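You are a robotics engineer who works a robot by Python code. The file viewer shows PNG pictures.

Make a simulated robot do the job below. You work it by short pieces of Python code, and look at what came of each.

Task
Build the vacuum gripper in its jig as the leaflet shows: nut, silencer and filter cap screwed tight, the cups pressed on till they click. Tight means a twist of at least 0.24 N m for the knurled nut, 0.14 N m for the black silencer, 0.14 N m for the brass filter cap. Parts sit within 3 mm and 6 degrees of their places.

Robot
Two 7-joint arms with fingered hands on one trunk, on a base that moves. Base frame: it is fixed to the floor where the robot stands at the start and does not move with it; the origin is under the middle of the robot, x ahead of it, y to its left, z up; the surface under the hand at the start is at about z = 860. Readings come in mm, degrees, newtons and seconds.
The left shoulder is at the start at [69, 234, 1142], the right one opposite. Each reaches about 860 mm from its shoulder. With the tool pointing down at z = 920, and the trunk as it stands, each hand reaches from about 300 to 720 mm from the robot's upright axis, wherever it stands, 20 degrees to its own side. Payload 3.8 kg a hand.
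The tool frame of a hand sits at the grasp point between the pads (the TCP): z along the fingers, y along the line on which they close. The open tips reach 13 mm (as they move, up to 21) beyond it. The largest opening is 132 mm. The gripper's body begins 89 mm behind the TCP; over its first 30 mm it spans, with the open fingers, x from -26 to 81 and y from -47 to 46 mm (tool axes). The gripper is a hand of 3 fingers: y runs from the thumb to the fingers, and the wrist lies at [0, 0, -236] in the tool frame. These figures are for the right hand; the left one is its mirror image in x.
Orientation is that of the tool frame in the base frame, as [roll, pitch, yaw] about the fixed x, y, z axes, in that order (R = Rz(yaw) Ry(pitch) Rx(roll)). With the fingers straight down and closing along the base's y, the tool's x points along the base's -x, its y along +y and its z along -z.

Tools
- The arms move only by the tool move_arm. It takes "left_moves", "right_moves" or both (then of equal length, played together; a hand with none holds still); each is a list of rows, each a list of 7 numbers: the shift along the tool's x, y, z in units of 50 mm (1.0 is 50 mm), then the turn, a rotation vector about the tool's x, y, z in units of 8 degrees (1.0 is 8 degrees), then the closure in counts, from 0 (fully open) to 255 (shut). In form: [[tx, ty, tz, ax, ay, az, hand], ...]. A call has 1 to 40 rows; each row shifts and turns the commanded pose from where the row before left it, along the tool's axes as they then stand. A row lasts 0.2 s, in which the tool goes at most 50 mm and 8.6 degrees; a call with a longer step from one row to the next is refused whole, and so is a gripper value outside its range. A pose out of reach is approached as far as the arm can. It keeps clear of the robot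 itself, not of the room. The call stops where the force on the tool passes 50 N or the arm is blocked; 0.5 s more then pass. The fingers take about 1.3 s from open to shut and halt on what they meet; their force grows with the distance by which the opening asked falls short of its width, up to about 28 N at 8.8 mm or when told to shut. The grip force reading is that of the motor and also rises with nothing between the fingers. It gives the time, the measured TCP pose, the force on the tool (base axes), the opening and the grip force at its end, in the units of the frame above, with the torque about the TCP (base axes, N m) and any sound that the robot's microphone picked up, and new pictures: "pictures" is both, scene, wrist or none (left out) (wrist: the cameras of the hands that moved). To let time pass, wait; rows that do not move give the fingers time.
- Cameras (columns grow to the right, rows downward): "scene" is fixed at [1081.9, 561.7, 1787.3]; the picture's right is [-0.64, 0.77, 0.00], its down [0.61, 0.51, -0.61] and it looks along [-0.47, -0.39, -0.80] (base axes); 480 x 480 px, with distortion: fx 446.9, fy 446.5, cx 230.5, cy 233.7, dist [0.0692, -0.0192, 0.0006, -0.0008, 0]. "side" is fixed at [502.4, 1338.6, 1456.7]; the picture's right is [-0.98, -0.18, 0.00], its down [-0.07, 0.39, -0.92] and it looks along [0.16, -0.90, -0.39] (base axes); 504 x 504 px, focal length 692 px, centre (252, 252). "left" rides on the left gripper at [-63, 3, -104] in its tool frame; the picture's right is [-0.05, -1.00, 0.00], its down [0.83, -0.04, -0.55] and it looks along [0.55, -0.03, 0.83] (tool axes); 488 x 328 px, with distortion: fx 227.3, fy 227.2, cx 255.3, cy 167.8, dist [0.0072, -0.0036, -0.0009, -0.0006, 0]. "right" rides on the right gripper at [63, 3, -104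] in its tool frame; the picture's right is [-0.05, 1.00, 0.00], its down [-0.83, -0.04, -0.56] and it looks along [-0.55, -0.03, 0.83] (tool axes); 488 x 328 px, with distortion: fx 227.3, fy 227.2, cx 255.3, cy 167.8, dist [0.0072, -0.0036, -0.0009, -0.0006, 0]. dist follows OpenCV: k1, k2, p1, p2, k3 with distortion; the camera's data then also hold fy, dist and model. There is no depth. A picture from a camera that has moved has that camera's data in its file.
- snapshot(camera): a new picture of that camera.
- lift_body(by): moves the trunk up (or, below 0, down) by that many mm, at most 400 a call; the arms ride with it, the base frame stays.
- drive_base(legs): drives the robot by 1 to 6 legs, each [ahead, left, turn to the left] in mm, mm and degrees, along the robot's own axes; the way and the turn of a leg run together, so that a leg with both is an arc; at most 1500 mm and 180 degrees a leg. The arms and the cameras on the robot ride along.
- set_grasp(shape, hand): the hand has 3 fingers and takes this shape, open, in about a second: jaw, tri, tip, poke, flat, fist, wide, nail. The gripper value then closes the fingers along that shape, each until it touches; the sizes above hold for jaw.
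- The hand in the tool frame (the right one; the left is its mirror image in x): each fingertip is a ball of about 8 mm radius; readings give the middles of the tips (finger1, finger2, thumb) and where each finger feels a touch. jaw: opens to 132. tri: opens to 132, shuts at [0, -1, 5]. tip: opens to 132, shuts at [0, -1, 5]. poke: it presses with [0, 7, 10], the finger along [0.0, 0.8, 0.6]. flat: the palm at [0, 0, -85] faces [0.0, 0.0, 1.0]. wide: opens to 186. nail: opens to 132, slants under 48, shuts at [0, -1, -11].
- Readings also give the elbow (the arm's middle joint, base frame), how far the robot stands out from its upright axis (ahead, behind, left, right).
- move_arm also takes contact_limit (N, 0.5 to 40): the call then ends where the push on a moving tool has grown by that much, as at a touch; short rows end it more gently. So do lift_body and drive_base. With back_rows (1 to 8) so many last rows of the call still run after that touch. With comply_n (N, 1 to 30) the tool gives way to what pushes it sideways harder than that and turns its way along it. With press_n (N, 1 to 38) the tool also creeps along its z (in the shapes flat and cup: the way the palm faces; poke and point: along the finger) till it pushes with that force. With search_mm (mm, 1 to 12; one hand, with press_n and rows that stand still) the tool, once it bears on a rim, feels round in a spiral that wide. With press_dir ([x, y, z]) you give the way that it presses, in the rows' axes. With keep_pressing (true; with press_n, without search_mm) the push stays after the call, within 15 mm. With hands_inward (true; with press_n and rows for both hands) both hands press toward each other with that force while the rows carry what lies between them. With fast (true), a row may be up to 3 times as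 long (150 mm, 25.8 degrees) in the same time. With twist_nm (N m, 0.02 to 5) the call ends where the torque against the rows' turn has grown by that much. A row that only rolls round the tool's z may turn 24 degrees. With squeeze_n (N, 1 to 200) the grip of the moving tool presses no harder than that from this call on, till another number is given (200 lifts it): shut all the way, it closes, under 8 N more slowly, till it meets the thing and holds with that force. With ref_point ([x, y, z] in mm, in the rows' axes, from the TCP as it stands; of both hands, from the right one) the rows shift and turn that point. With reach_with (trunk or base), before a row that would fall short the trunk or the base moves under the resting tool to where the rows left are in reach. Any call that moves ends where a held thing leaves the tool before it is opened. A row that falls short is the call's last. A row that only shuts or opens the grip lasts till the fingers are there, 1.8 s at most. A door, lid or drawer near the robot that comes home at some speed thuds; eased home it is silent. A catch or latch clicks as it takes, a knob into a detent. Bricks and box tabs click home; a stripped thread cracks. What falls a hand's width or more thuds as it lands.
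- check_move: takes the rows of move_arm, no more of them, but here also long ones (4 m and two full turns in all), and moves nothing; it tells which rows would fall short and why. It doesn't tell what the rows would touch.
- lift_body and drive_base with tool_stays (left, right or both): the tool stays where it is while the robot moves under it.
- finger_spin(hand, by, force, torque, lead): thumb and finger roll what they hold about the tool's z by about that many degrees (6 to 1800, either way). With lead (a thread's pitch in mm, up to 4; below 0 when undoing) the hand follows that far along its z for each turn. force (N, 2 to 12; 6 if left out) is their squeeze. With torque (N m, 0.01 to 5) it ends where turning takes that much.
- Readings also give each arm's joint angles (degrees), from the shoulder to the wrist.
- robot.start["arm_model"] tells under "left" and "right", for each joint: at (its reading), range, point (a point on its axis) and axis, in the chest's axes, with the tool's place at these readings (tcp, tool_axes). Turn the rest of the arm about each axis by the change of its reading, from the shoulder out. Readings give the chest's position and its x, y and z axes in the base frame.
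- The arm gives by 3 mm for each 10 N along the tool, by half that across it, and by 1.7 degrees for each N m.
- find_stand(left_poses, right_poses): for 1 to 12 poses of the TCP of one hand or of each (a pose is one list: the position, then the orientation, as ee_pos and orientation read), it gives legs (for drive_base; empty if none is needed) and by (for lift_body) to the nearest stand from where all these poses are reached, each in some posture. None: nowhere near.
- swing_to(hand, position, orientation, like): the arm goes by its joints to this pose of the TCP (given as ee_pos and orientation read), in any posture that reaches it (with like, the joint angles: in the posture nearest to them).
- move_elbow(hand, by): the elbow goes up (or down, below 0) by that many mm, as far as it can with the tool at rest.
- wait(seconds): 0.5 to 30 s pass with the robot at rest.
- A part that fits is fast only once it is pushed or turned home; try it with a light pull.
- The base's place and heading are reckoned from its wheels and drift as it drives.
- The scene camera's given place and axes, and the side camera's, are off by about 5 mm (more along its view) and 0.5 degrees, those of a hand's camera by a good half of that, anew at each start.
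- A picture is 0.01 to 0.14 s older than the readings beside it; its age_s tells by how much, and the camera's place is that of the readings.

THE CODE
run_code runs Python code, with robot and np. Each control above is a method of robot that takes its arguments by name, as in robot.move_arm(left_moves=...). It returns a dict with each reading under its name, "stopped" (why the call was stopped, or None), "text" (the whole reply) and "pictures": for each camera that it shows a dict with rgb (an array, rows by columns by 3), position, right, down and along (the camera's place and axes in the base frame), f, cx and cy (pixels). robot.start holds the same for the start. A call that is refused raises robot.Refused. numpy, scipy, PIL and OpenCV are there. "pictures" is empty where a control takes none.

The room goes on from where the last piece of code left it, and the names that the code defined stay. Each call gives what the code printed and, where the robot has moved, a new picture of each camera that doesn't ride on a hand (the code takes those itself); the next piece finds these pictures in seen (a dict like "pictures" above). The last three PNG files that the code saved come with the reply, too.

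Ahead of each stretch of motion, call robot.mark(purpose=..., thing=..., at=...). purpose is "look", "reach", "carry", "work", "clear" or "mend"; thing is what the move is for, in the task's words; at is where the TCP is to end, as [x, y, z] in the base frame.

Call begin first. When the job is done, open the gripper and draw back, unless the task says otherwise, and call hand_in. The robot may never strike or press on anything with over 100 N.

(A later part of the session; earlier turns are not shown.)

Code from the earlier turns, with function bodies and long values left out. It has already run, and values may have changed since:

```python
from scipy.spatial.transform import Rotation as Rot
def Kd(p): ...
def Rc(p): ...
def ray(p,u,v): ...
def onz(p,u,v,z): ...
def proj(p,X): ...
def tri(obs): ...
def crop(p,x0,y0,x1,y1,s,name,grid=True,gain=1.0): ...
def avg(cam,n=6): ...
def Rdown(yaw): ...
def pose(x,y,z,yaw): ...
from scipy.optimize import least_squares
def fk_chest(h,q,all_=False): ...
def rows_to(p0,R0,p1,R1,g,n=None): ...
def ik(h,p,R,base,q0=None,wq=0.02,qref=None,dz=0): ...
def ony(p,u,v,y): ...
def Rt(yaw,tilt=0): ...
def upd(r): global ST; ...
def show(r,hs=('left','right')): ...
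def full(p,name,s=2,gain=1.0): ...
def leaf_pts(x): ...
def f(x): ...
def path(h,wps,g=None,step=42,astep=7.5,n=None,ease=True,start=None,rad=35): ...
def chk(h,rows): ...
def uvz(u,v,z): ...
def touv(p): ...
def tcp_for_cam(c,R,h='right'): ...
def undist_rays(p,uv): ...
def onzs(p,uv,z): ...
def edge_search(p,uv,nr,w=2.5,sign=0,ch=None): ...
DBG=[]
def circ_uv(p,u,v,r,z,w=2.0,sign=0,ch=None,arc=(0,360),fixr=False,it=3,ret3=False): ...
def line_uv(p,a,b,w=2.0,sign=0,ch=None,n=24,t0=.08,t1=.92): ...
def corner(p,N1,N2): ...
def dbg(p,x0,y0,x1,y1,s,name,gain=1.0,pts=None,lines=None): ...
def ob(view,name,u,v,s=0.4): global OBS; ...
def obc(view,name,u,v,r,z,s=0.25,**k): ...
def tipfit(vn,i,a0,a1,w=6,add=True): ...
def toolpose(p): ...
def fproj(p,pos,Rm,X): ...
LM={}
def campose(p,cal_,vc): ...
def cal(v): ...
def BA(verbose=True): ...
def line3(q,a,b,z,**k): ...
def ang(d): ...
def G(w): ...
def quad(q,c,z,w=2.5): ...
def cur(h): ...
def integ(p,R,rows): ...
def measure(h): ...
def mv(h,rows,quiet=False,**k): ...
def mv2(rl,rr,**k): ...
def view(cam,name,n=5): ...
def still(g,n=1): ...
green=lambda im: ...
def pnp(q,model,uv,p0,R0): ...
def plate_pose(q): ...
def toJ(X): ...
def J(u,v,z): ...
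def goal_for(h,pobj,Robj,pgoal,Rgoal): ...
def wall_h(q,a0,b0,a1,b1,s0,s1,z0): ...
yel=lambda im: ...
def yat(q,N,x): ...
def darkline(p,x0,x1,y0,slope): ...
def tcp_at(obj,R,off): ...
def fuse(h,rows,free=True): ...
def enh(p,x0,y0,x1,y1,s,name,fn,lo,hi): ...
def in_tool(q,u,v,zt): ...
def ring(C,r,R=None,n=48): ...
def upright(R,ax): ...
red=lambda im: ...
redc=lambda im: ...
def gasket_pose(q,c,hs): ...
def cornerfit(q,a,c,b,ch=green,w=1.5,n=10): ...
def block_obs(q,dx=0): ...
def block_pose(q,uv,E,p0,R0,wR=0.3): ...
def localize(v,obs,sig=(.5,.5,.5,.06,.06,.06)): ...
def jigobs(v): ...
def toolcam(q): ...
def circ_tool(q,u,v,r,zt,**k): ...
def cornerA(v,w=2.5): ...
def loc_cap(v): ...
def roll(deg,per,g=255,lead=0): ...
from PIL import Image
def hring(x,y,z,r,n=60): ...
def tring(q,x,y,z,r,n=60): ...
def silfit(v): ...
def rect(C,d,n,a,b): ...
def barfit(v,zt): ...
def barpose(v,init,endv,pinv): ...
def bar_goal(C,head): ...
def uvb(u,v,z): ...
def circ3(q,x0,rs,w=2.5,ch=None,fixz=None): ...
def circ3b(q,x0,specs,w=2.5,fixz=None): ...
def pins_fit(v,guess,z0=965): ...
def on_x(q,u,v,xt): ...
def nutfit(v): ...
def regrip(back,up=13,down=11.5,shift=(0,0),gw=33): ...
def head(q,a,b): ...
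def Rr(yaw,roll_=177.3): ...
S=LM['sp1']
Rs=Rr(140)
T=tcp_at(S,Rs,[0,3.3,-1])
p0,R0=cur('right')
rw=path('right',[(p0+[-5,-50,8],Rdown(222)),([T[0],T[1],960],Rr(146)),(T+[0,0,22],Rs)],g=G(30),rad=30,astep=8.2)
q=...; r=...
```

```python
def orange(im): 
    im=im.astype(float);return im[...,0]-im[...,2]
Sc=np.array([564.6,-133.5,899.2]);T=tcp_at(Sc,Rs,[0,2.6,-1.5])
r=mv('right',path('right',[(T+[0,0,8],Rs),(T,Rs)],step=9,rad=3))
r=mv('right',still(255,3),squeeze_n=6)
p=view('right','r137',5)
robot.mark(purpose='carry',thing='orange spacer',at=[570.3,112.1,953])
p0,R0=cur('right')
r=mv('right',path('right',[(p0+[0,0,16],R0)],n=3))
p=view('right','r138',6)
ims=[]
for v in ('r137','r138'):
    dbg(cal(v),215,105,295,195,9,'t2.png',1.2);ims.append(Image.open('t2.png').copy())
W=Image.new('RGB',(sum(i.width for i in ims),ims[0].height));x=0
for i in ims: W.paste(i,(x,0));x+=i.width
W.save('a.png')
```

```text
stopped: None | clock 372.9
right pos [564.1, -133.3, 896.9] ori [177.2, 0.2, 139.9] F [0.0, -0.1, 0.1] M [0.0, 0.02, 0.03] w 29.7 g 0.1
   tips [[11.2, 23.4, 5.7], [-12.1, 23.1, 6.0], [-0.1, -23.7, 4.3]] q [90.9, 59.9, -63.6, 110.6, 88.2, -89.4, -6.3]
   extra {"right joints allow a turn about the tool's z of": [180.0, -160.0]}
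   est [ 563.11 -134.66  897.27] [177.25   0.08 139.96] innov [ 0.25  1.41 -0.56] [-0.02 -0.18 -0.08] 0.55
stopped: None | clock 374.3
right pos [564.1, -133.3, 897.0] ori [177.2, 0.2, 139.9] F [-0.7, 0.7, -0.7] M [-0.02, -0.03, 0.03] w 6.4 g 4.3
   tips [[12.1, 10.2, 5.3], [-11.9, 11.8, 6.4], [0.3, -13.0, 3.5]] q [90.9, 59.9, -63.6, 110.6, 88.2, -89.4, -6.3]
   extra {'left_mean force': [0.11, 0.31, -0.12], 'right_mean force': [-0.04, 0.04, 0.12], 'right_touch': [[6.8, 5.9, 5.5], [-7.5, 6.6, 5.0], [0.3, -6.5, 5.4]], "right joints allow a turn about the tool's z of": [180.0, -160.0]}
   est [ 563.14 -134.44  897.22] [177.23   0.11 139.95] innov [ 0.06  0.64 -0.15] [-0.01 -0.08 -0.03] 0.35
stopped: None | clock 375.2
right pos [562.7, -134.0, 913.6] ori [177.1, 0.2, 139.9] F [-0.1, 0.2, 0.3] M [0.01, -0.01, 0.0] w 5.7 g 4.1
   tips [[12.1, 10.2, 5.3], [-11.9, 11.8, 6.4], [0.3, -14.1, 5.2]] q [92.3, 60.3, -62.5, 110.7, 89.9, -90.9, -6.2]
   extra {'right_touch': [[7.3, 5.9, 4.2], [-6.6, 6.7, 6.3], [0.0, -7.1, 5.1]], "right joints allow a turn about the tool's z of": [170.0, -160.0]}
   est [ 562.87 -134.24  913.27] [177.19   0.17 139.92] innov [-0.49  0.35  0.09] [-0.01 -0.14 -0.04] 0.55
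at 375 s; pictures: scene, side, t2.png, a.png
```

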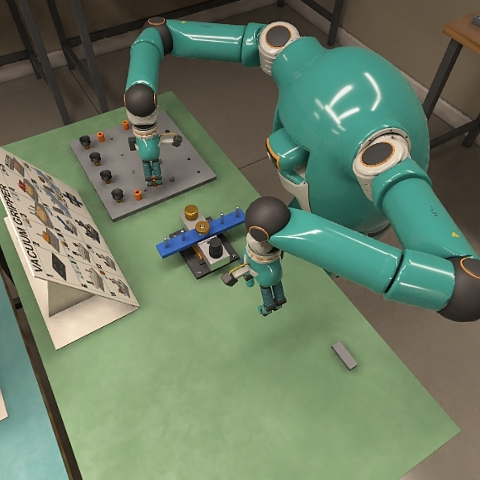

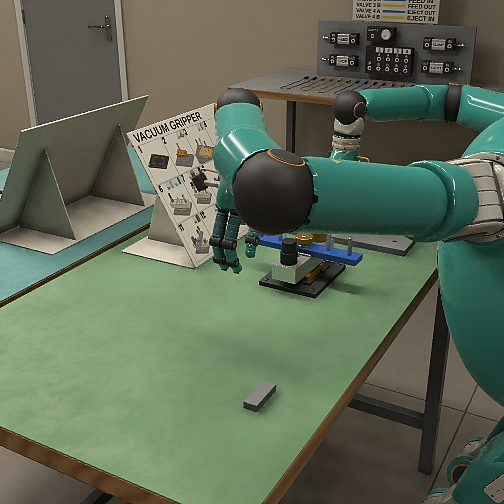

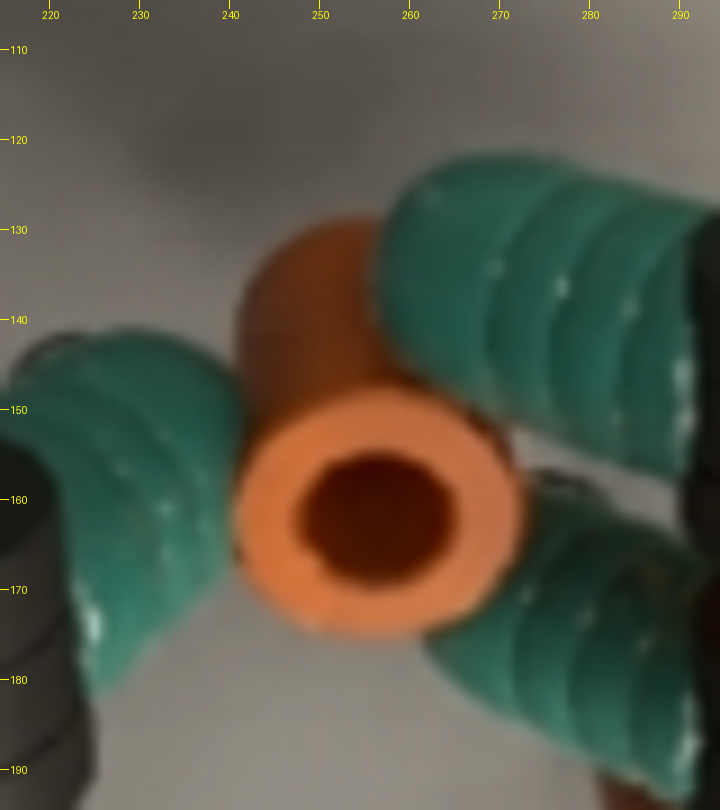

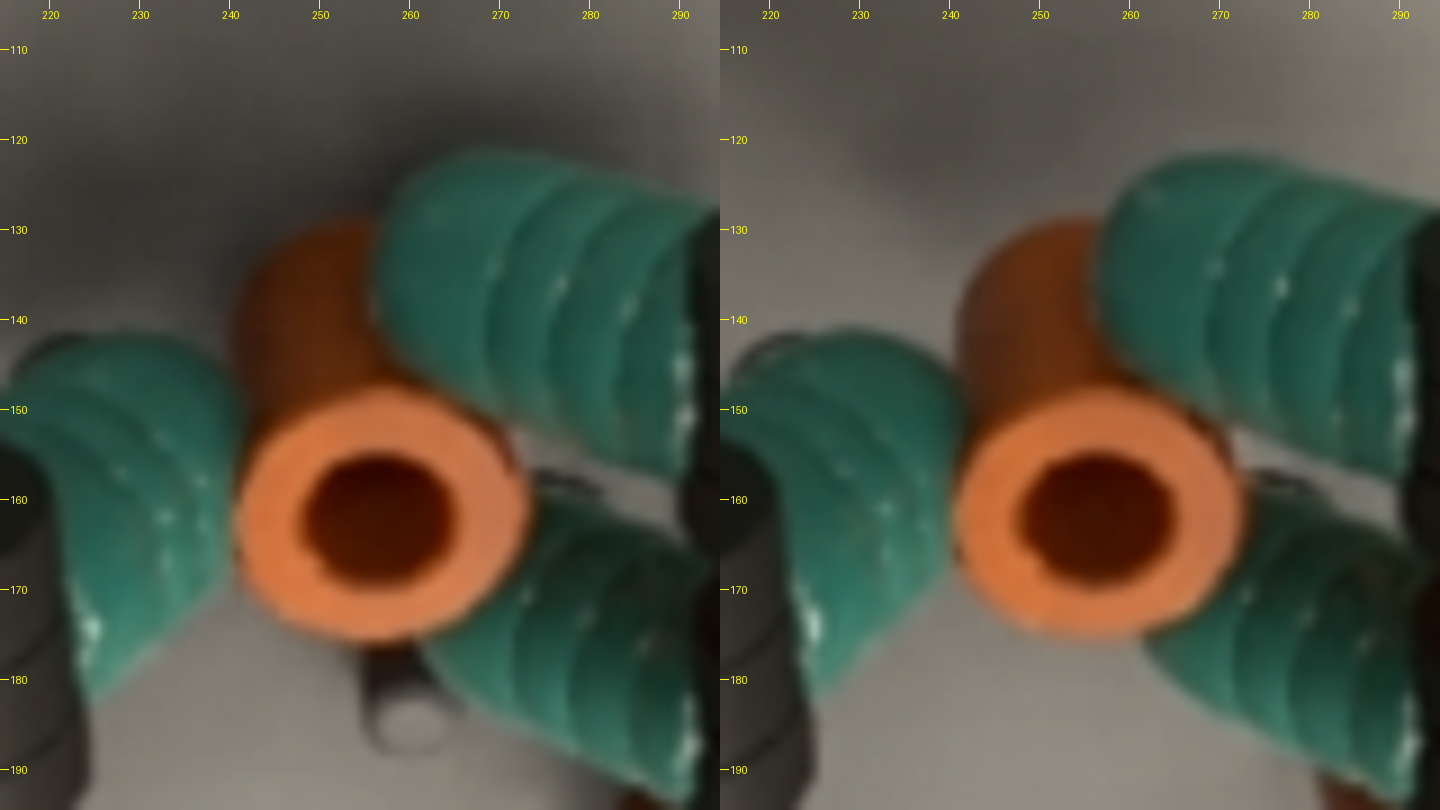

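```python
redg=lambda im: im[...,0]-im[...,1]
def spfit(v,zt=-2.0,L=23.5):
    q=cal(v);T_,R=q['tp']
    t=circ_tool(q,256.5,162,4.7,zt,w=3.5)
    u=proj(q,T_+R.apply([t[0][0],t[0][1]-1.1,zt+L]))[0]
    b=circ_tool(q,u[0],u[1],8.9,zt+L,w=2.5,arc=(5,100),fixr=True,ch=redg)
    ax=b[0]-t[0];ax/=np.linalg.norm(ax)
    print(v,'top',t[0].round(2),round(t[1],2),'bottom',b[0].round(2),'lean x,y deg',np.degrees(ax[:2]).round(1));return t[0],b[0],ax
DBG.clear();spfit('r137');t,b,ax=spfit('r138')
dbg(cal('r138'),215,105,295,195,9,'t2.png',1.2)
b135=pins_fit('r135',dict(p4=(114.3,161.3),p3=(176.8,151.8),p1=(414.7,120)))
q=cal('r135');print(circ_uv(q,256,131,4,952,w=2,ret3=True))
```

```text
r137 top [-0.67  1.81 -2.  ] 4.74 bottom [-0.46  0.63 21.5 ] lean x,y deg [ 0.5 -2.9]
r138 top [-0.58  1.71 -2.  ] 4.75 bottom [-0.27  1.13 21.5 ] lean x,y deg [ 0.7 -1.4]
r135 bar centre [619.04  93.07 965.8  -20.01] res [-0.12 -0.05  0.16  0.09 -0.03 -0.04]
(array([619.29,  92.81, 952.  ]), np.float64(4.391000662246032), np.float64(0.1931947062133535))
at 375 s; pictures: t2.png
```

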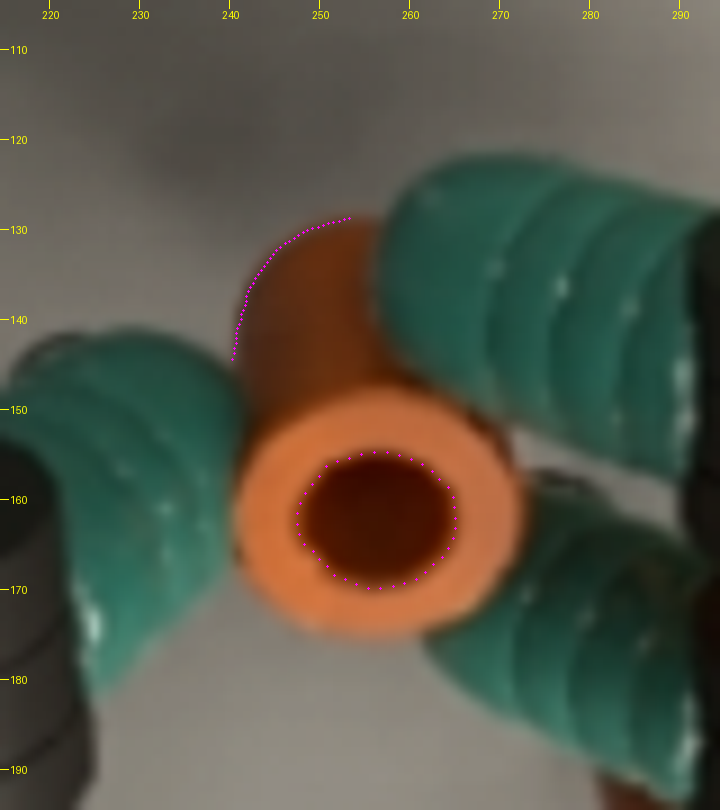

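```python
BC=np.array([619.1,93.4,965.7]);BH=-20.2;bd=np.array([np.cos(np.radians(BH)),np.sin(np.radians(BH)),0])
PS={'p1':-94.8,'p2':-51.7,'p3':51.7,'p4':94.8};PIN={k:BC+s*bd for k,s in PS.items()}
def pins_auto(v,keys,w=3.0):
    q=cal(v);g={}
    for k in keys:
        u=proj(q,PIN[k])[0]
        g[k]=tuple(circ_uv(q,u[0],u[1],3.2,965.7,w=w,sign=-1)[0])
    return pins_fit(v,g)
bt=np.array([-0.5,1.13,21.5]);axs=np.array([0,-0.0245,1.]);axs/=np.linalg.norm(axs)
Rg=upright(Rdown(160),axs);print(Rg.as_euler('xyz',degrees=True))
T=tcp_at(PIN['p2']+[0,0,12],Rg,bt);p0,R0=cur('right')
rw=path('right',[([p0[0],p0[1]+20,975],R0),([T[0],T[1]-70,1012],Rg),(T+[0,0,13],Rg),(T,Rg)],rad=25,step=36)
if chk('right',rw):
    r=mv('right',rw)
    p=view('right','r139',6);q=cal('r139');DBG.clear();t,b,ax=spfit('r139')
    dbg(q,150,0,360,270,5,'a.png',1.2,pts=[proj(q,PIN[k])[0] for k in PIN]+[proj(q,PIN['p2']-[0,0,34.8])[0]])
```

```text
[178.6   0.  160. ]
10 rows: every row is in reach
right fingertips at the last pose, as now bent (base frame): [[562.0, 123.0, 994.0], [585.0, 117.0, 993.0], [565.0, 96.0, 994.0]]
stopped: None | clock 377.7
right pos [569.0, 111.0, 998.7] ori [178.8, -0.2, 159.8] F [0.2, 0.2, -0.9] M [0.0, -0.02, 0.02] w 5.6 g 4.6
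   tips [[12.1, 10.2, 5.3], [-11.9, 11.8, 6.4], [0.3, -14.1, 5.2]] q [114.3, 26.9, -63.9, 102.4, 98.6, -97.7, 4.7]
   extra {'right_touch': [[7.2, 6.0, 5.1], [-7.2, 7.7, 6.3], [0.1, -6.7, 5.7]], "right joints allow a turn about the tool's z of": [170.0, -170.0]}
   est [569.11 110.46 998.32] [178.74  -0.18 159.86] innov [-0.48  0.66 -0.94] [-0.08  0.24 -0.16] 0.9
r139 top [-0.77  1.72 -2.  ] 4.77 bottom [-0.39  1.25 21.5 ] lean x,y deg [ 0.9 -1.2]
at 378 s; pictures: scene, side, a.png
```

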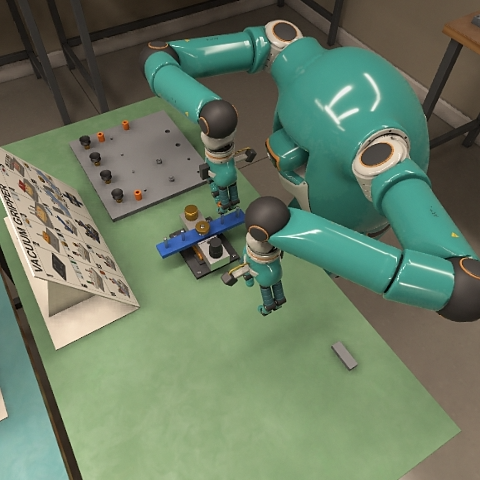

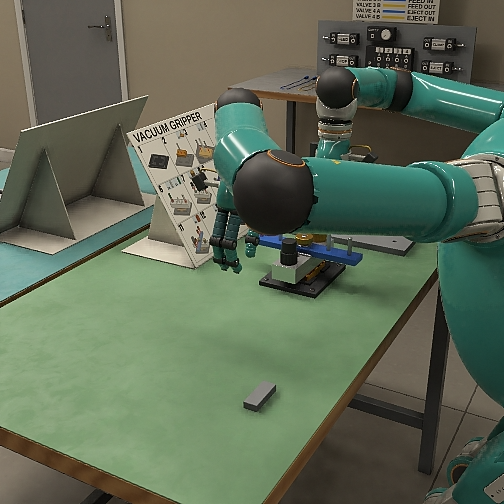

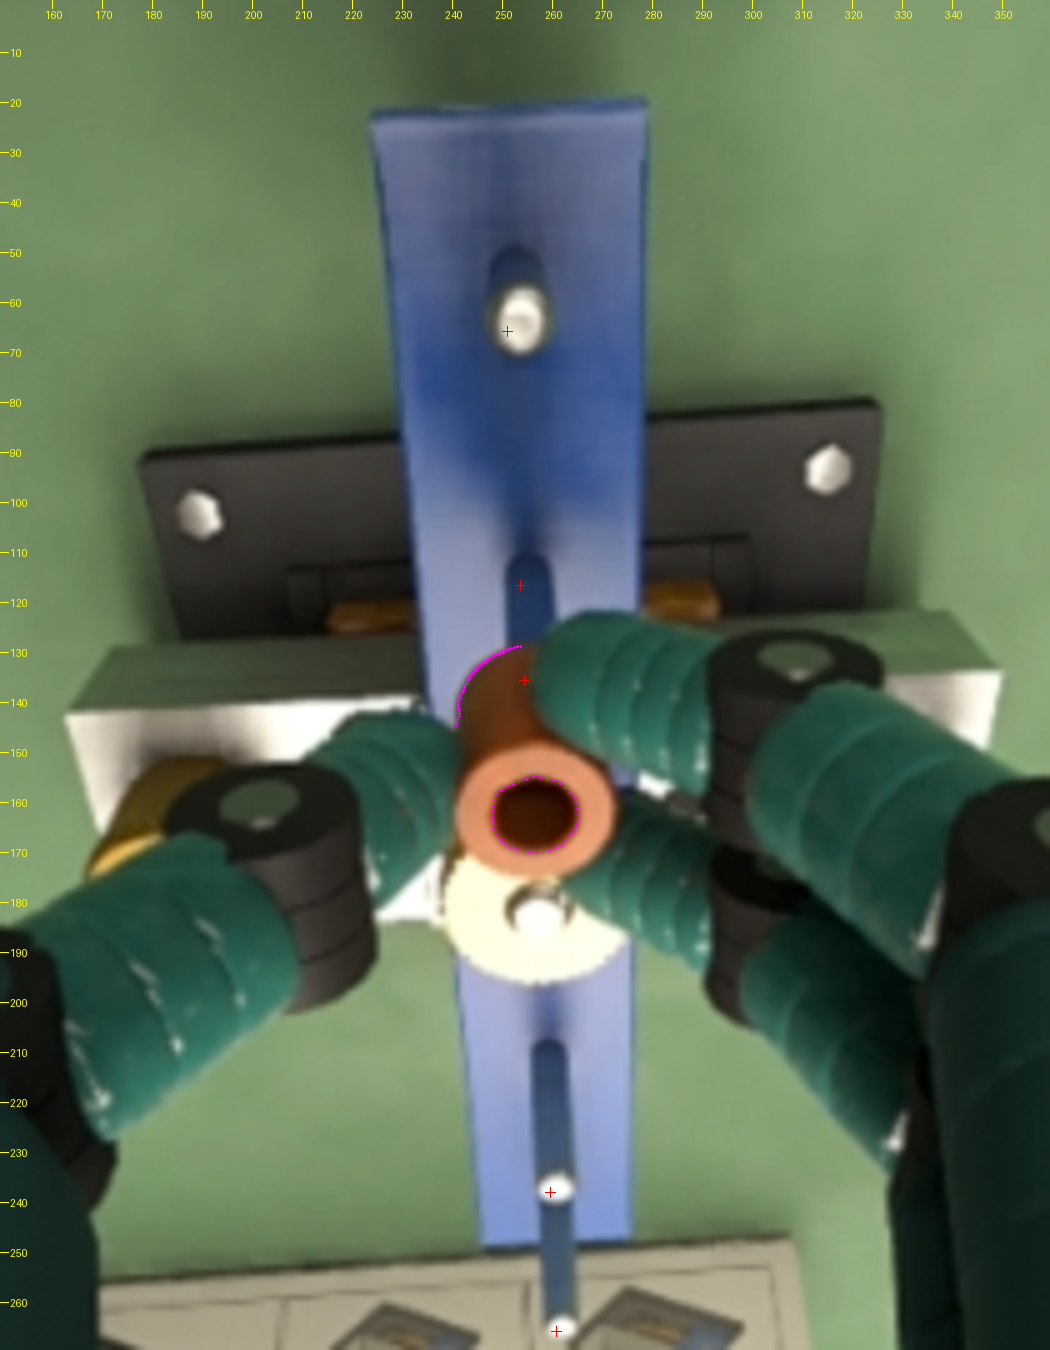

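```python
def pin_in_view(v,k,keys):
    x=pins_auto(v,keys);d=np.array([np.cos(np.radians(x[3])),np.sin(np.radians(x[3])),0]);return x[:3]+PS[k]*d
bt=np.array([-0.55,1.2,21.5])
P=pin_in_view('r139','p2',('p1','p3','p4'));T_,R=cal('r139')['tp'];print('pin',P,'spacer bottom',T_+R.apply(bt))
T=tcp_at(P+[0,0,3],Rg,bt)
r=mv('right',path('right',[(T+[0,0,4],Rg),(T,Rg)],n=3,rad=2))
p=view('right','r140',6);q=cal('r140');DBG.clear()
P=pin_in_view('r140','p2',('p1','p3','p4'));T_,R=q['tp'];print('pin',P,'spacer bottom',T_+R.apply(bt),'err',P-T_-R.apply(bt))
dbg(q,200,30,310,290,5,'a.png',1.2)
```

```text
r139 bar centre [618.97  94.87 965.52 -20.33] res [-0.02  0.01  0.11 -0.13 -0.1   0.12]
pin [570.49 112.83 965.52] spacer bottom [570.14 111.86 976.85]
stopped: None | clock 378.6
right pos [570.2, 109.0, 990.7] ori [178.7, -0.2, 159.9] F [-0.1, -0.4, -0.5] M [-0.01, 0.0, 0.0] w 5.6 g 3.7
   tips [[12.1, 10.2, 5.3], [-11.9, 11.8, 6.4], [0.3, -14.1, 5.2]] q [113.5, 26.8, -64.4, 102.8, 97.7, -97.1, 4.7]
   extra {'right_touch': [[7.1, 6.0, 4.8], [-6.9, 7.2, 6.1], [-0.1, -7.1, 4.5]], "right joints allow a turn about the tool's z of": [170.0, -170.0]}
   est [570.68 109.31 989.83] [178.65  -0.18 159.93] innov [ 1.3  -2.08 -0.15] [ 0.01  0.19 -0.06] 1.0
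r140 bar centre [619.98  93.15 965.43 -20.29] res [-0.01  0.01  0.06 -0.13 -0.05  0.12]
pin [571.49 111.07 965.43] spacer bottom [571.72 110.75 968.36] err [-0.23  0.32 -2.93]
at 379 s; pictures: scene, side, a.png
```

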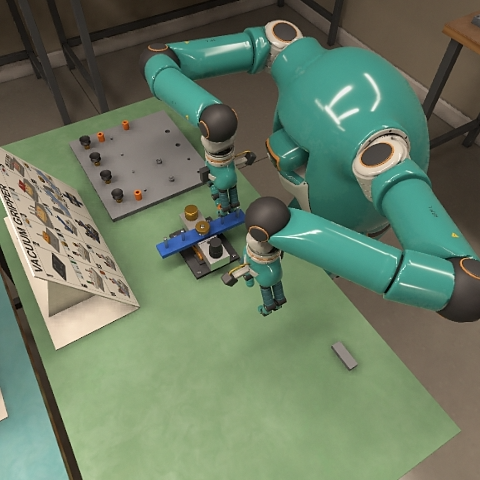

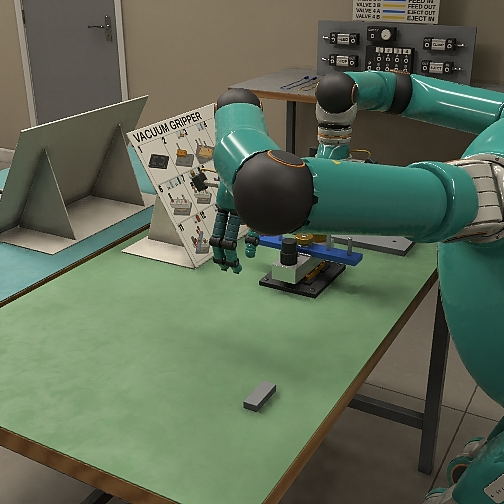

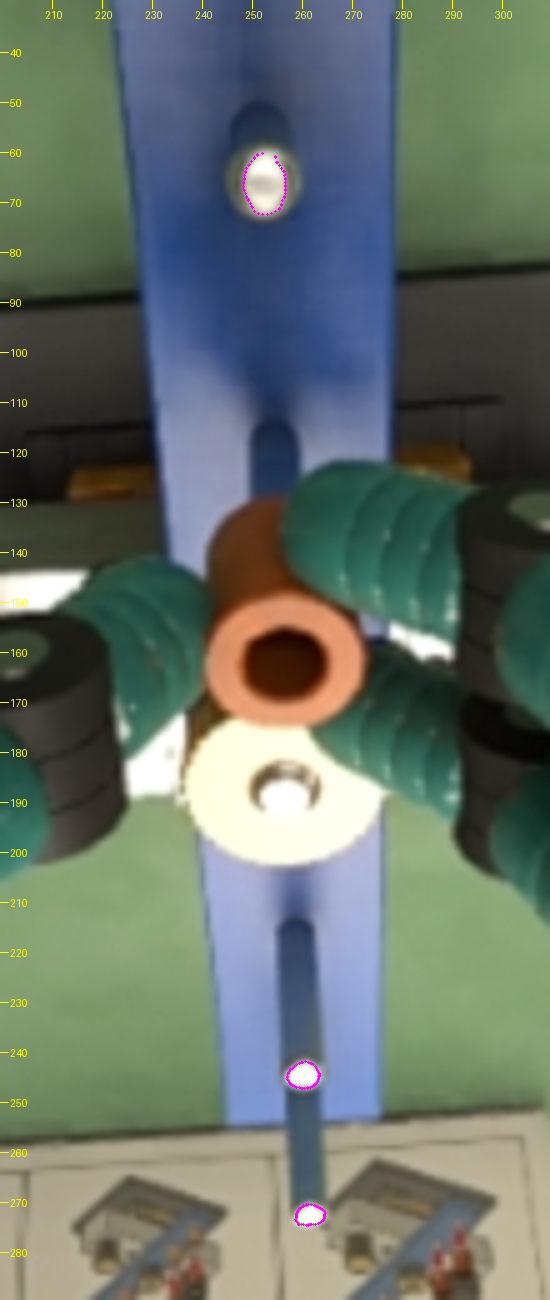

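```python
def down_rows(err,steps,R=None):
    R=cur('right')[1] if R is None else R
    rows=[]
    for i,s in enumerate(steps):
        d=np.array([err[0],err[1],-s]) if i==0 else np.array([0,0,-s]);rows.append([*(R.inv().apply(d)/50),0,0,0,255])
    return rows
err=P-T_-R.apply(bt)
r=mv('right',down_rows(err,[1.5,2,2,2.5,4,5,5,5,5,3,2,2,2]),contact_limit=2.5)
p=view('right','r141',6);q=cal('r141');DBG.clear()
dbg(q,170,60,340,240,6,'a.png',1.2)
```

```text
stopped: stopped in row 13 (right hand): the force on the tool changed by as much as was asked; the commanded pose now lies on the row's line, as far along as the tool got | clock 382.0
right pos [569.9, 111.1, 951.5] ori [178.6, 0.1, 160.1] F [-0.1, -0.4, 0.2] M [0.03, -0.04, 0.01] w 5.0 g 4.4
   tips [[12.1, 10.2, 5.3], [-11.9, 11.8, 6.4], [-0.2, -13.0, 3.6]] q [110.0, 25.9, -67.4, 104.4, 93.3, -94.5, 5.2]
   extra {'right_touch': [[6.2, 6.3, 4.9], [-6.5, 7.3, 5.8], [-0.3, -5.6, 5.6]], "right joints allow a turn about the tool's z of": [170.0, -170.0], 'stopped in row 13 (right hand)': "the force on the tool changed by as much as was asked; the commanded pose now lies on the row's line, as far along as the tool got"}
   est [570.12 111.15 951.39] [178.64   0.11 160.17] innov [-0.33  1.52  2.56] [-0.09 -0.27  0.23] 1.0
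at 382 s; pictures: scene, side, a.png
```

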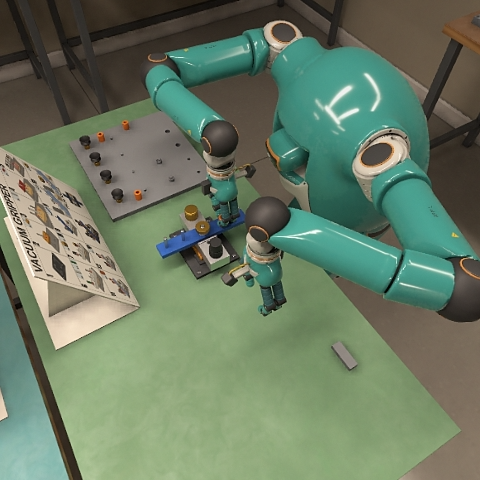

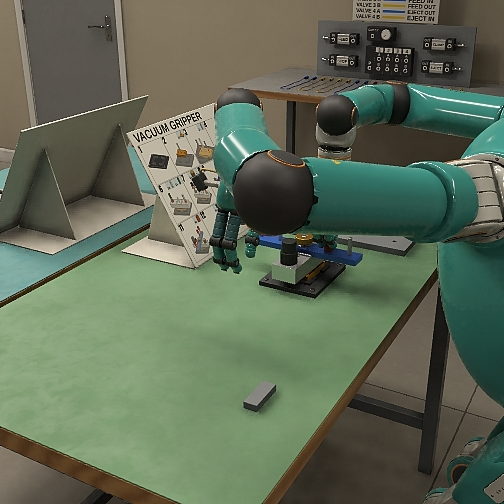

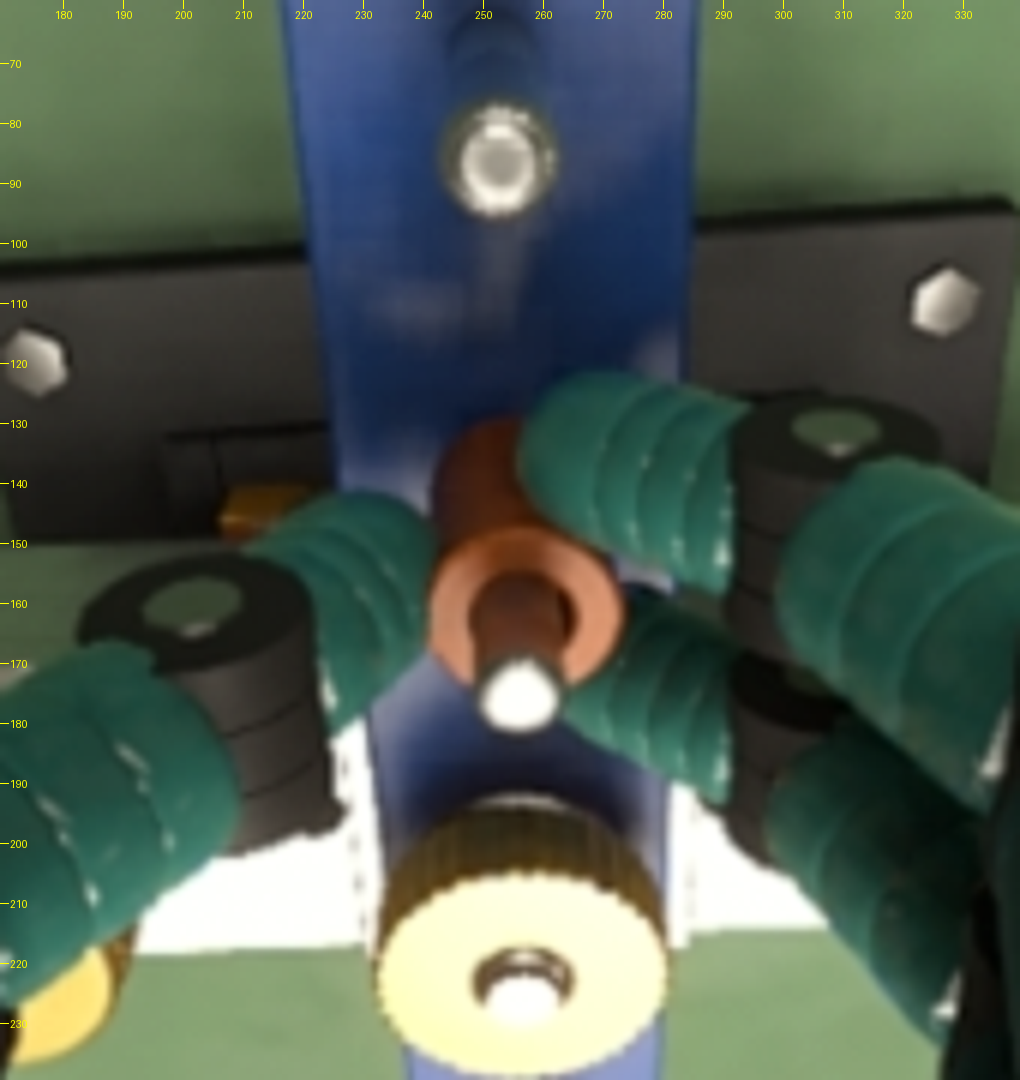

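```python
PS['stud']=0.0
def feat3(x,k):
    d=np.array([np.cos(np.radians(x[3])),np.sin(np.radians(x[3])),0])
    return x[:3]+PS[k]*d+(np.array([0.25,-0.3,-13.7]) if k=='stud' else 0)
def barloc(v,keys,w=3.5,guess=None):
    q=cal(v);x0=np.r_[BC,BH];pu={}
    for k in keys:
        X=feat3(x0,k);u=proj(q,X)[0] if guess is None or k not in guess else guess[k]
        pu[k]=circ_uv(q,u[0],u[1],4.0 if k=='stud' else 3.2,X[2],w=w,sign=-1)[0]
    def f(x): return np.r_[np.concatenate([(proj(q,feat3(x,k))[0]-pu[k])/(.5 if k=='stud' else .25) for k in pu]),(x[2]-BC[2])/.6,(x[3]-BH)/.25]
    s=least_squares(f,x0,loss='soft_l1');print(v,'bar',s.x.round(2),'res',s.fun.round(1));return s.x
def joinpics(vs,box,s,name,gain=1.2):
    ims=[]
    for v in vs: dbg(cal(v),*box,s,name,gain);ims.append(Image.open(name).copy())
    W=Image.new('RGB',(sum(i.width for i in ims),ims[0].height));x=0
    for i in ims: W.paste(i,(x,0));x+=i.width
    W.save(name)
def sp_fetch(k,yaw,tag,thing='orange spacer'):
    p0,R0=cur('right');S=LM[k];Rs=Rr(yaw,178.3);T=tcp_at(S,Rs,[0,2.0,-1.5])
    robot.mark(purpose='clear',thing=thing,at=[p0[0],p0[1],995])
    mv('right',[[0,0,0,0,0,0,G(24)]],quiet=True)
    robot.mark(purpose='reach',thing=thing,at=list(T))
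    d=(T-p0)*[1,1,0];d/=np.linalg.norm(d)
    rw=path('right',[([p0[0],p0[1],998],R0),([*(p0+d*110)[:2],1000],Rr((yaw+160)/2,178.5)),([T[0],T[1],955],Rs),(T+[0,0,21],Rs)],g=G(29),rad=22)
    if not chk('right',rw): return
    mv('right',rw)
    view('right',tag,6);q=cal(tag);DBG.clear()
    u=proj(q,S)[0];c=circ_uv(q,u[0],u[1],8.6,899.2,w=4,ret3=True);c2=circ_uv(q,*proj(q,c[0])[0],4.7,899.2,w=2,ret3=True);print(c,c2)
    return c[0],c2[0],Rs
def sp_grab(Sc,Rs,tag,pin):
    T=tcp_at(Sc,Rs,[0,2.0,-1.5])
    mv('right',path('right',[(T+[0,0,8],Rs),(T,Rs)],step=9,rad=3),quiet=True)
    mv('right',still(255,3),squeeze_n=6)
    robot.mark(purpose='carry',thing='orange spacer',at=[PIN[pin][0],PIN[pin][1],952])
    p0,R0=cur('right')
    mv('right',path('right',[(p0+[0,0,18],R0)],n=2),quiet=True)
    view('right',tag,6);return spfit(tag)
c1,c2,Rs=sp_fetch('sp2',140,'r142')
if np.linalg.norm(c1-c2)<0.6 and np.linalg.norm(c2-LM['sp2'])<4:
    t,b,ax=sp_grab(c2,Rs,'r143','p3')
    joinpics(['r142','r143'],(205,95,305,195),7,'a.png')
```

```text
10 rows: every row is in reach
right fingertips at the last pose, as now bent (base frame): [[622.0, -120.0, 913.0], [641.0, -136.0, 914.0], [604.0, -160.0, 913.0]]
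stopped: None | clock 385.6
right pos [616.3, -144.3, 915.9] ori [178.2, -0.1, 139.9] F [-0.2, 0.4, 0.1] M [-0.01, 0.03, 0.01] w 29.2 g 0.0
   tips [[11.9, 22.8, 6.2], [-11.3, 22.3, 4.9], [-0.6, -23.4, 4.4]] q [96.7, 53.7, -64.6, 96.5, 89.7, -92.5, -13.1]
   extra {"right joints allow a turn about the tool's z of": [180.0, -150.0]}
   est [ 616.16 -144.59  916.38] [178.21  -0.09 139.9 ] innov [-1.65 -0.52 -2.23] [ 0.13  0.01 -0.1 ] 1.0
(array([ 617.84, -142.77,  899.2 ]), np.float64(8.543319993568735), np.float64(0.1964894814573715)) (array([ 617.94, -142.62,  899.2 ]), np.float64(4.680068626089392), np.float64(0.10395631100963446))
stopped: None | clock 388.5
right pos [616.8, -142.4, 898.4] ori [178.2, 0.0, 139.9] F [-0.7, 0.4, 0.6] M [-0.02, 0.0, 0.02] w 10.0 g 6.3
   tips [[12.4, 8.8, 5.8], [-12.1, 13.3, 5.0], [-0.3, -14.0, 4.1]] q [95.1, 53.0, -65.4, 96.4, 88.1, -91.0, -13.1]
   extra {'left_mean force': [-0.14, 0.07, -0.02], 'right_mean force': [0.09, 0.02, 0.06], 'right_touch': [[4.8, 7.4, 5.2], [-6.6, 8.4, 3.9], [-1.9, -7.9, 5.0]], "right joints allow a turn about the tool's z of": [180.0, -150.0]}
   est [ 616.76 -143.06  897.77] [178.24  -0.   139.98] innov [0.05 0.59 0.32] [ 0.03 -0.03 -0.02] 0.35
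r143 top [-0.63  1.35 -2.  ] 4.74 bottom [-0.47  0.58 21.5 ] lean x,y deg [ 0.4 -1.9]
at 389 s; pictures: scene, side, a.png
```

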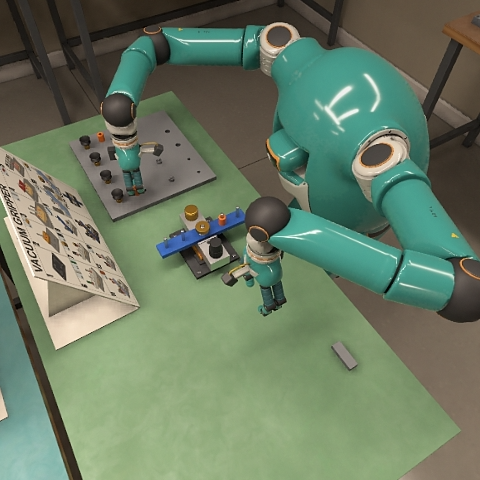

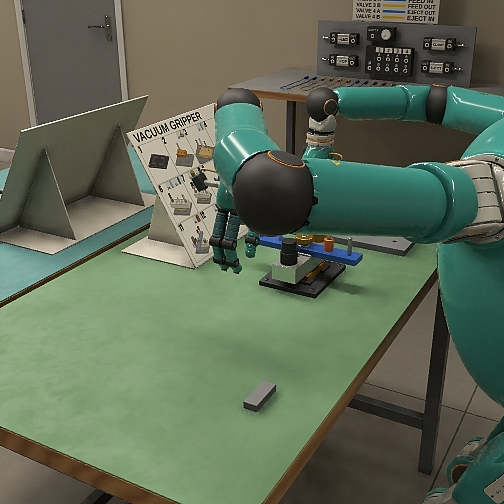

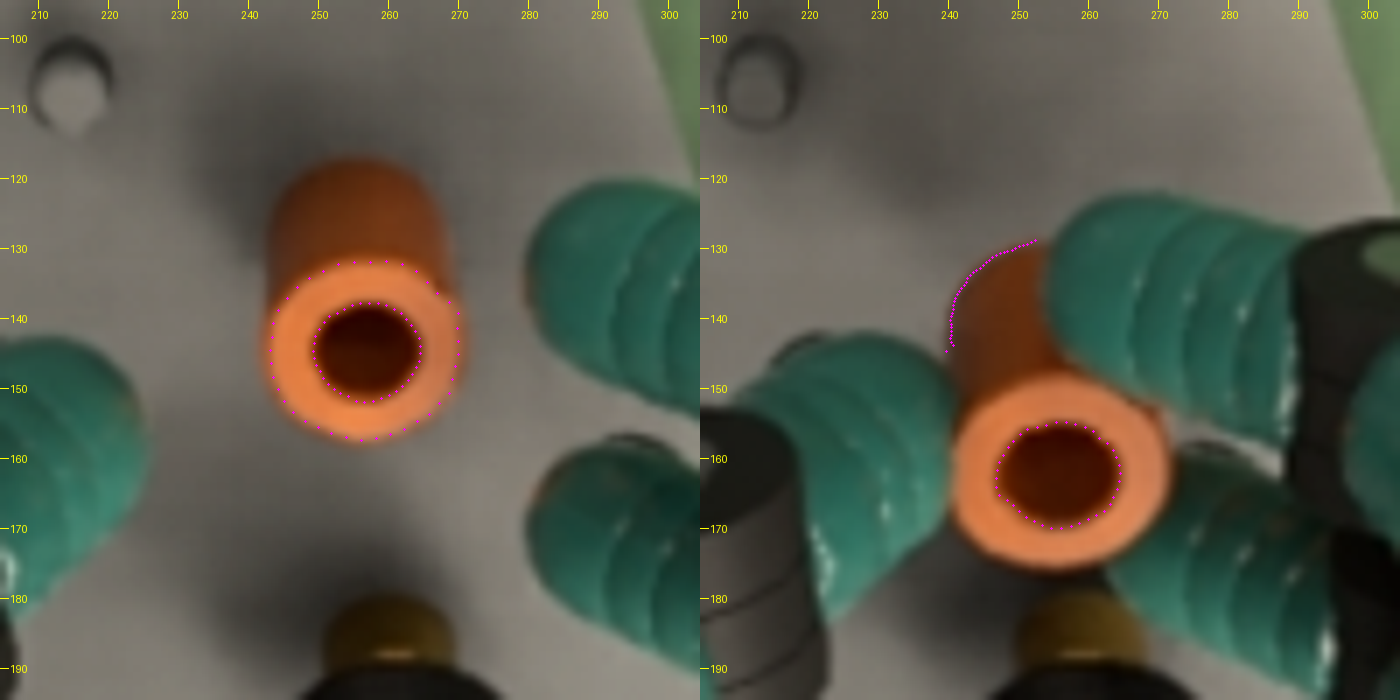

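```python
def sp_hover(pin,t,b,tag,keys,yaw=160,h=7,zt=None):
    global bt,Rg
    axs=b-t;axs[0]-=0.2;axs/=np.linalg.norm(axs);bt=b-[0.2,0,0]
    Rg=upright(Rdown(yaw),axs)
    T=tcp_at(PIN[pin]+[0,0,h],Rg,bt);p0,R0=cur('right');d=(T-p0)*[1,1,0];L=np.linalg.norm(d);d/=L
    rw=path('right',[([*(p0+d*20)[:2],975],R0),([*(T-d*min(90,L/2))[:2],1012],Rg),([T[0],T[1],1012],Rg),(T,Rg)],rad=22,step=38)
    if not chk('right',rw): return
    mv('right',rw)
    return sp_look(pin,tag,keys)
def sp_look(pin,tag,keys,**k):
    global bt
    view('right',tag,6);q=cal(tag);DBG.clear();t,b,ax=spfit(tag);bt=b-[0.2,0,0]
    x=barloc(tag,keys,**k);P=feat3(x,pin);T_,R=q['tp'];err=P-T_-R.apply(bt);print('err',err.round(2))
    dbg(q,190,20,320,290,4,'a.png',1.2,pts=[proj(q,feat3(x,k_))[0] for k_ in PS]+[proj(q,P-[0,0,34.8])[0]])
    return err
err=sp_hover('p3',t,b,'r144',('stud','p4'))
```

```text
9 rows: every row is in reach
right fingertips at the last pose, as now bent (base frame): [[659.0, 87.0, 990.0], [683.0, 83.0, 990.0], [663.0, 61.0, 991.0]]
stopped: None | clock 391.7
right pos [665.8, 73.8, 995.6] ori [178.3, 0.0, 159.9] F [-0.8, -0.2, 0.8] M [0.03, -0.02, -0.01] w 9.7 g 6.1
   tips [[12.4, 8.8, 5.8], [-12.1, 13.3, 5.0], [-0.3, -14.0, 4.1]] q [114.2, 23.3, -64.6, 79.7, 93.8, -98.8, -15.1]
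   extra {'right_touch': [[5.3, 6.9, 4.9], [-7.5, 8.0, 5.1], [-1.7, -7.3, 3.8]], "right joints allow a turn about the tool's z of": [190.0, -150.0]}
   est [665.63  74.25 995.34] [178.31  -0.02 159.91] innov [-1.07 -0.35  1.3 ] [-0.22 -0.03 -0.1 ] 0.9
r144 top [-0.8  1.3 -2. ] 4.77 bottom [-0.65  0.64 21.5 ] lean x,y deg [ 0.3 -1.6]
r144 bar [618.61  93.3  965.75 -20.04] res [ 0.4  0.  -0.3 -0.   0.1  0.6]
err [ 0.32  0.43 -8.13]
at 392 s; pictures: scene, side, a.png
```

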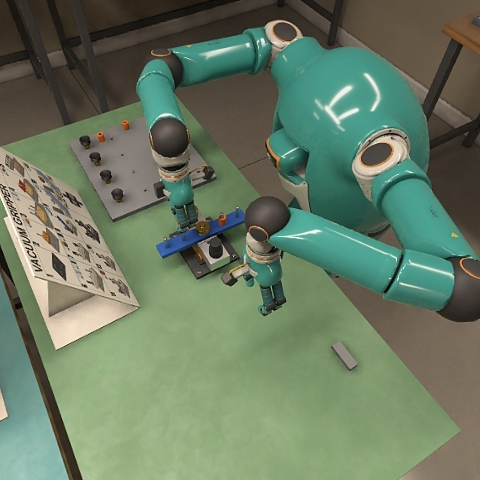

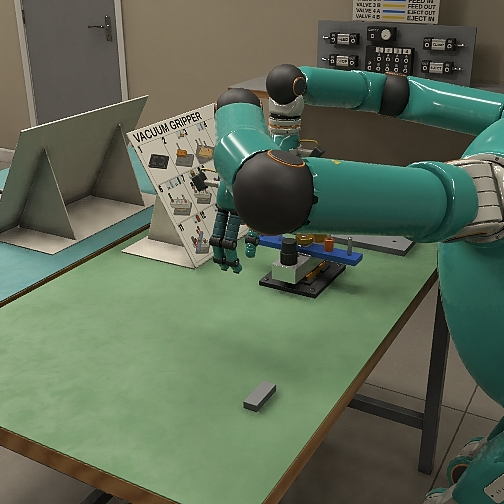

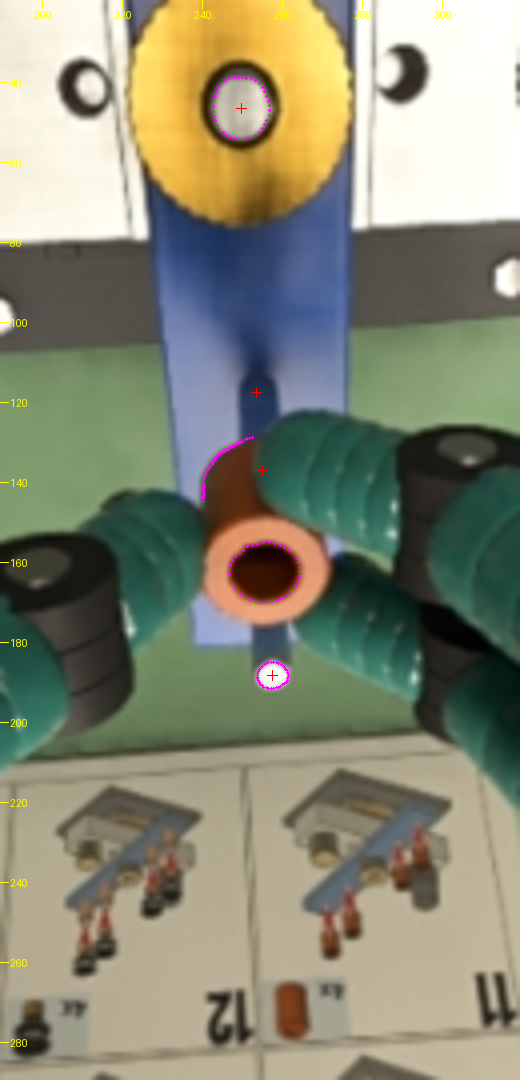

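```python
def sp_seat(err,tag):
    h=-err[2]
    r=mv('right',down_rows(err,[h*.45,h*.35,h*.2+.5,2,2.5,4,5,5,5,5,3,2,2,2]),contact_limit=2.5)
    view('right',tag,5);DBG.clear();dbg(cal(tag),190,70,320,240,5,'b.png',1.2)
    return cur('right')[0][2]<955
ok=sp_seat(err,'r145');print(ok)
if ok:
    c1,c2,Rs=sp_fetch('sp3',165,'r146')
    dbg(cal('r146'),170,70,340,230,5,'a.png',1.2)
```

```text
stopped: stopped in row 14 (right hand): the force on the tool changed by as much as was asked; the commanded pose now lies on the row's line, as far along as the tool got | clock 395.0
right pos [666.8, 75.3, 952.5] ori [178.2, 0.0, 160.2] F [-0.2, -0.2, 0.6] M [-0.01, 0.01, -0.01] w 9.0 g 5.6
   tips [[12.4, 8.8, 5.8], [-12.3, 11.7, 4.7], [-0.3, -14.0, 4.1]] q [110.8, 22.9, -67.7, 81.0, 91.2, -94.8, -15.4]
   extra {'right_touch': [[4.7, 7.4, 4.9], [-6.5, 8.0, 4.6], [-1.7, -7.8, 4.5]], "right joints allow a turn about the tool's z of": [190.0, -150.0], 'stopped in row 14 (right hand)': "the force on the tool changed by as much as was asked; the commanded pose now lies on the row's line, as far along as the tool got"}
   est [667.02  75.24 952.27] [178.22  -0.01 160.24] innov [1.07 0.56 3.06] [ 0.08 -0.04  0.33] 1.0
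True
15 rows: every row is in reach
right fingertips at the last pose, as now bent (base frame): [[528.0, -371.0, 914.0], [551.0, -378.0, 914.0], [528.0, -416.0, 914.0]]
stopped: None | clock 399.7
right pos [534.2, -395.3, 916.6] ori [178.0, 0.0, 165.1] F [-0.4, 0.4, 0.0] M [-0.01, 0.03, 0.0] w 28.9 g 0.2
   tips [[11.6, 23.8, 4.8], [-12.8, 22.8, 5.3], [-0.1, -23.6, 4.3]] q [85.9, 75.7, -59.3, 79.5, 93.3, -91.4, -78.0]
   extra {"right joints allow a turn about the tool's z of": [250.0, -90.0]}
   est [ 534.78 -394.73  916.51] [178.04  -0.03 165.09] innov [ 0.87 -0.19 -2.09] [ 0.26 -0.04  0.09] 1.0
(array([ 533.14, -393.32,  899.2 ]), np.float64(6.47390807445071), np.float64(0.33966714612716786)) (array([ 532.02, -394.99,  899.2 ]), np.float64(4.690956017077542), np.float64(0.09936355213648698))
at 400 s; pictures: scene, side, b.png, a.png
```

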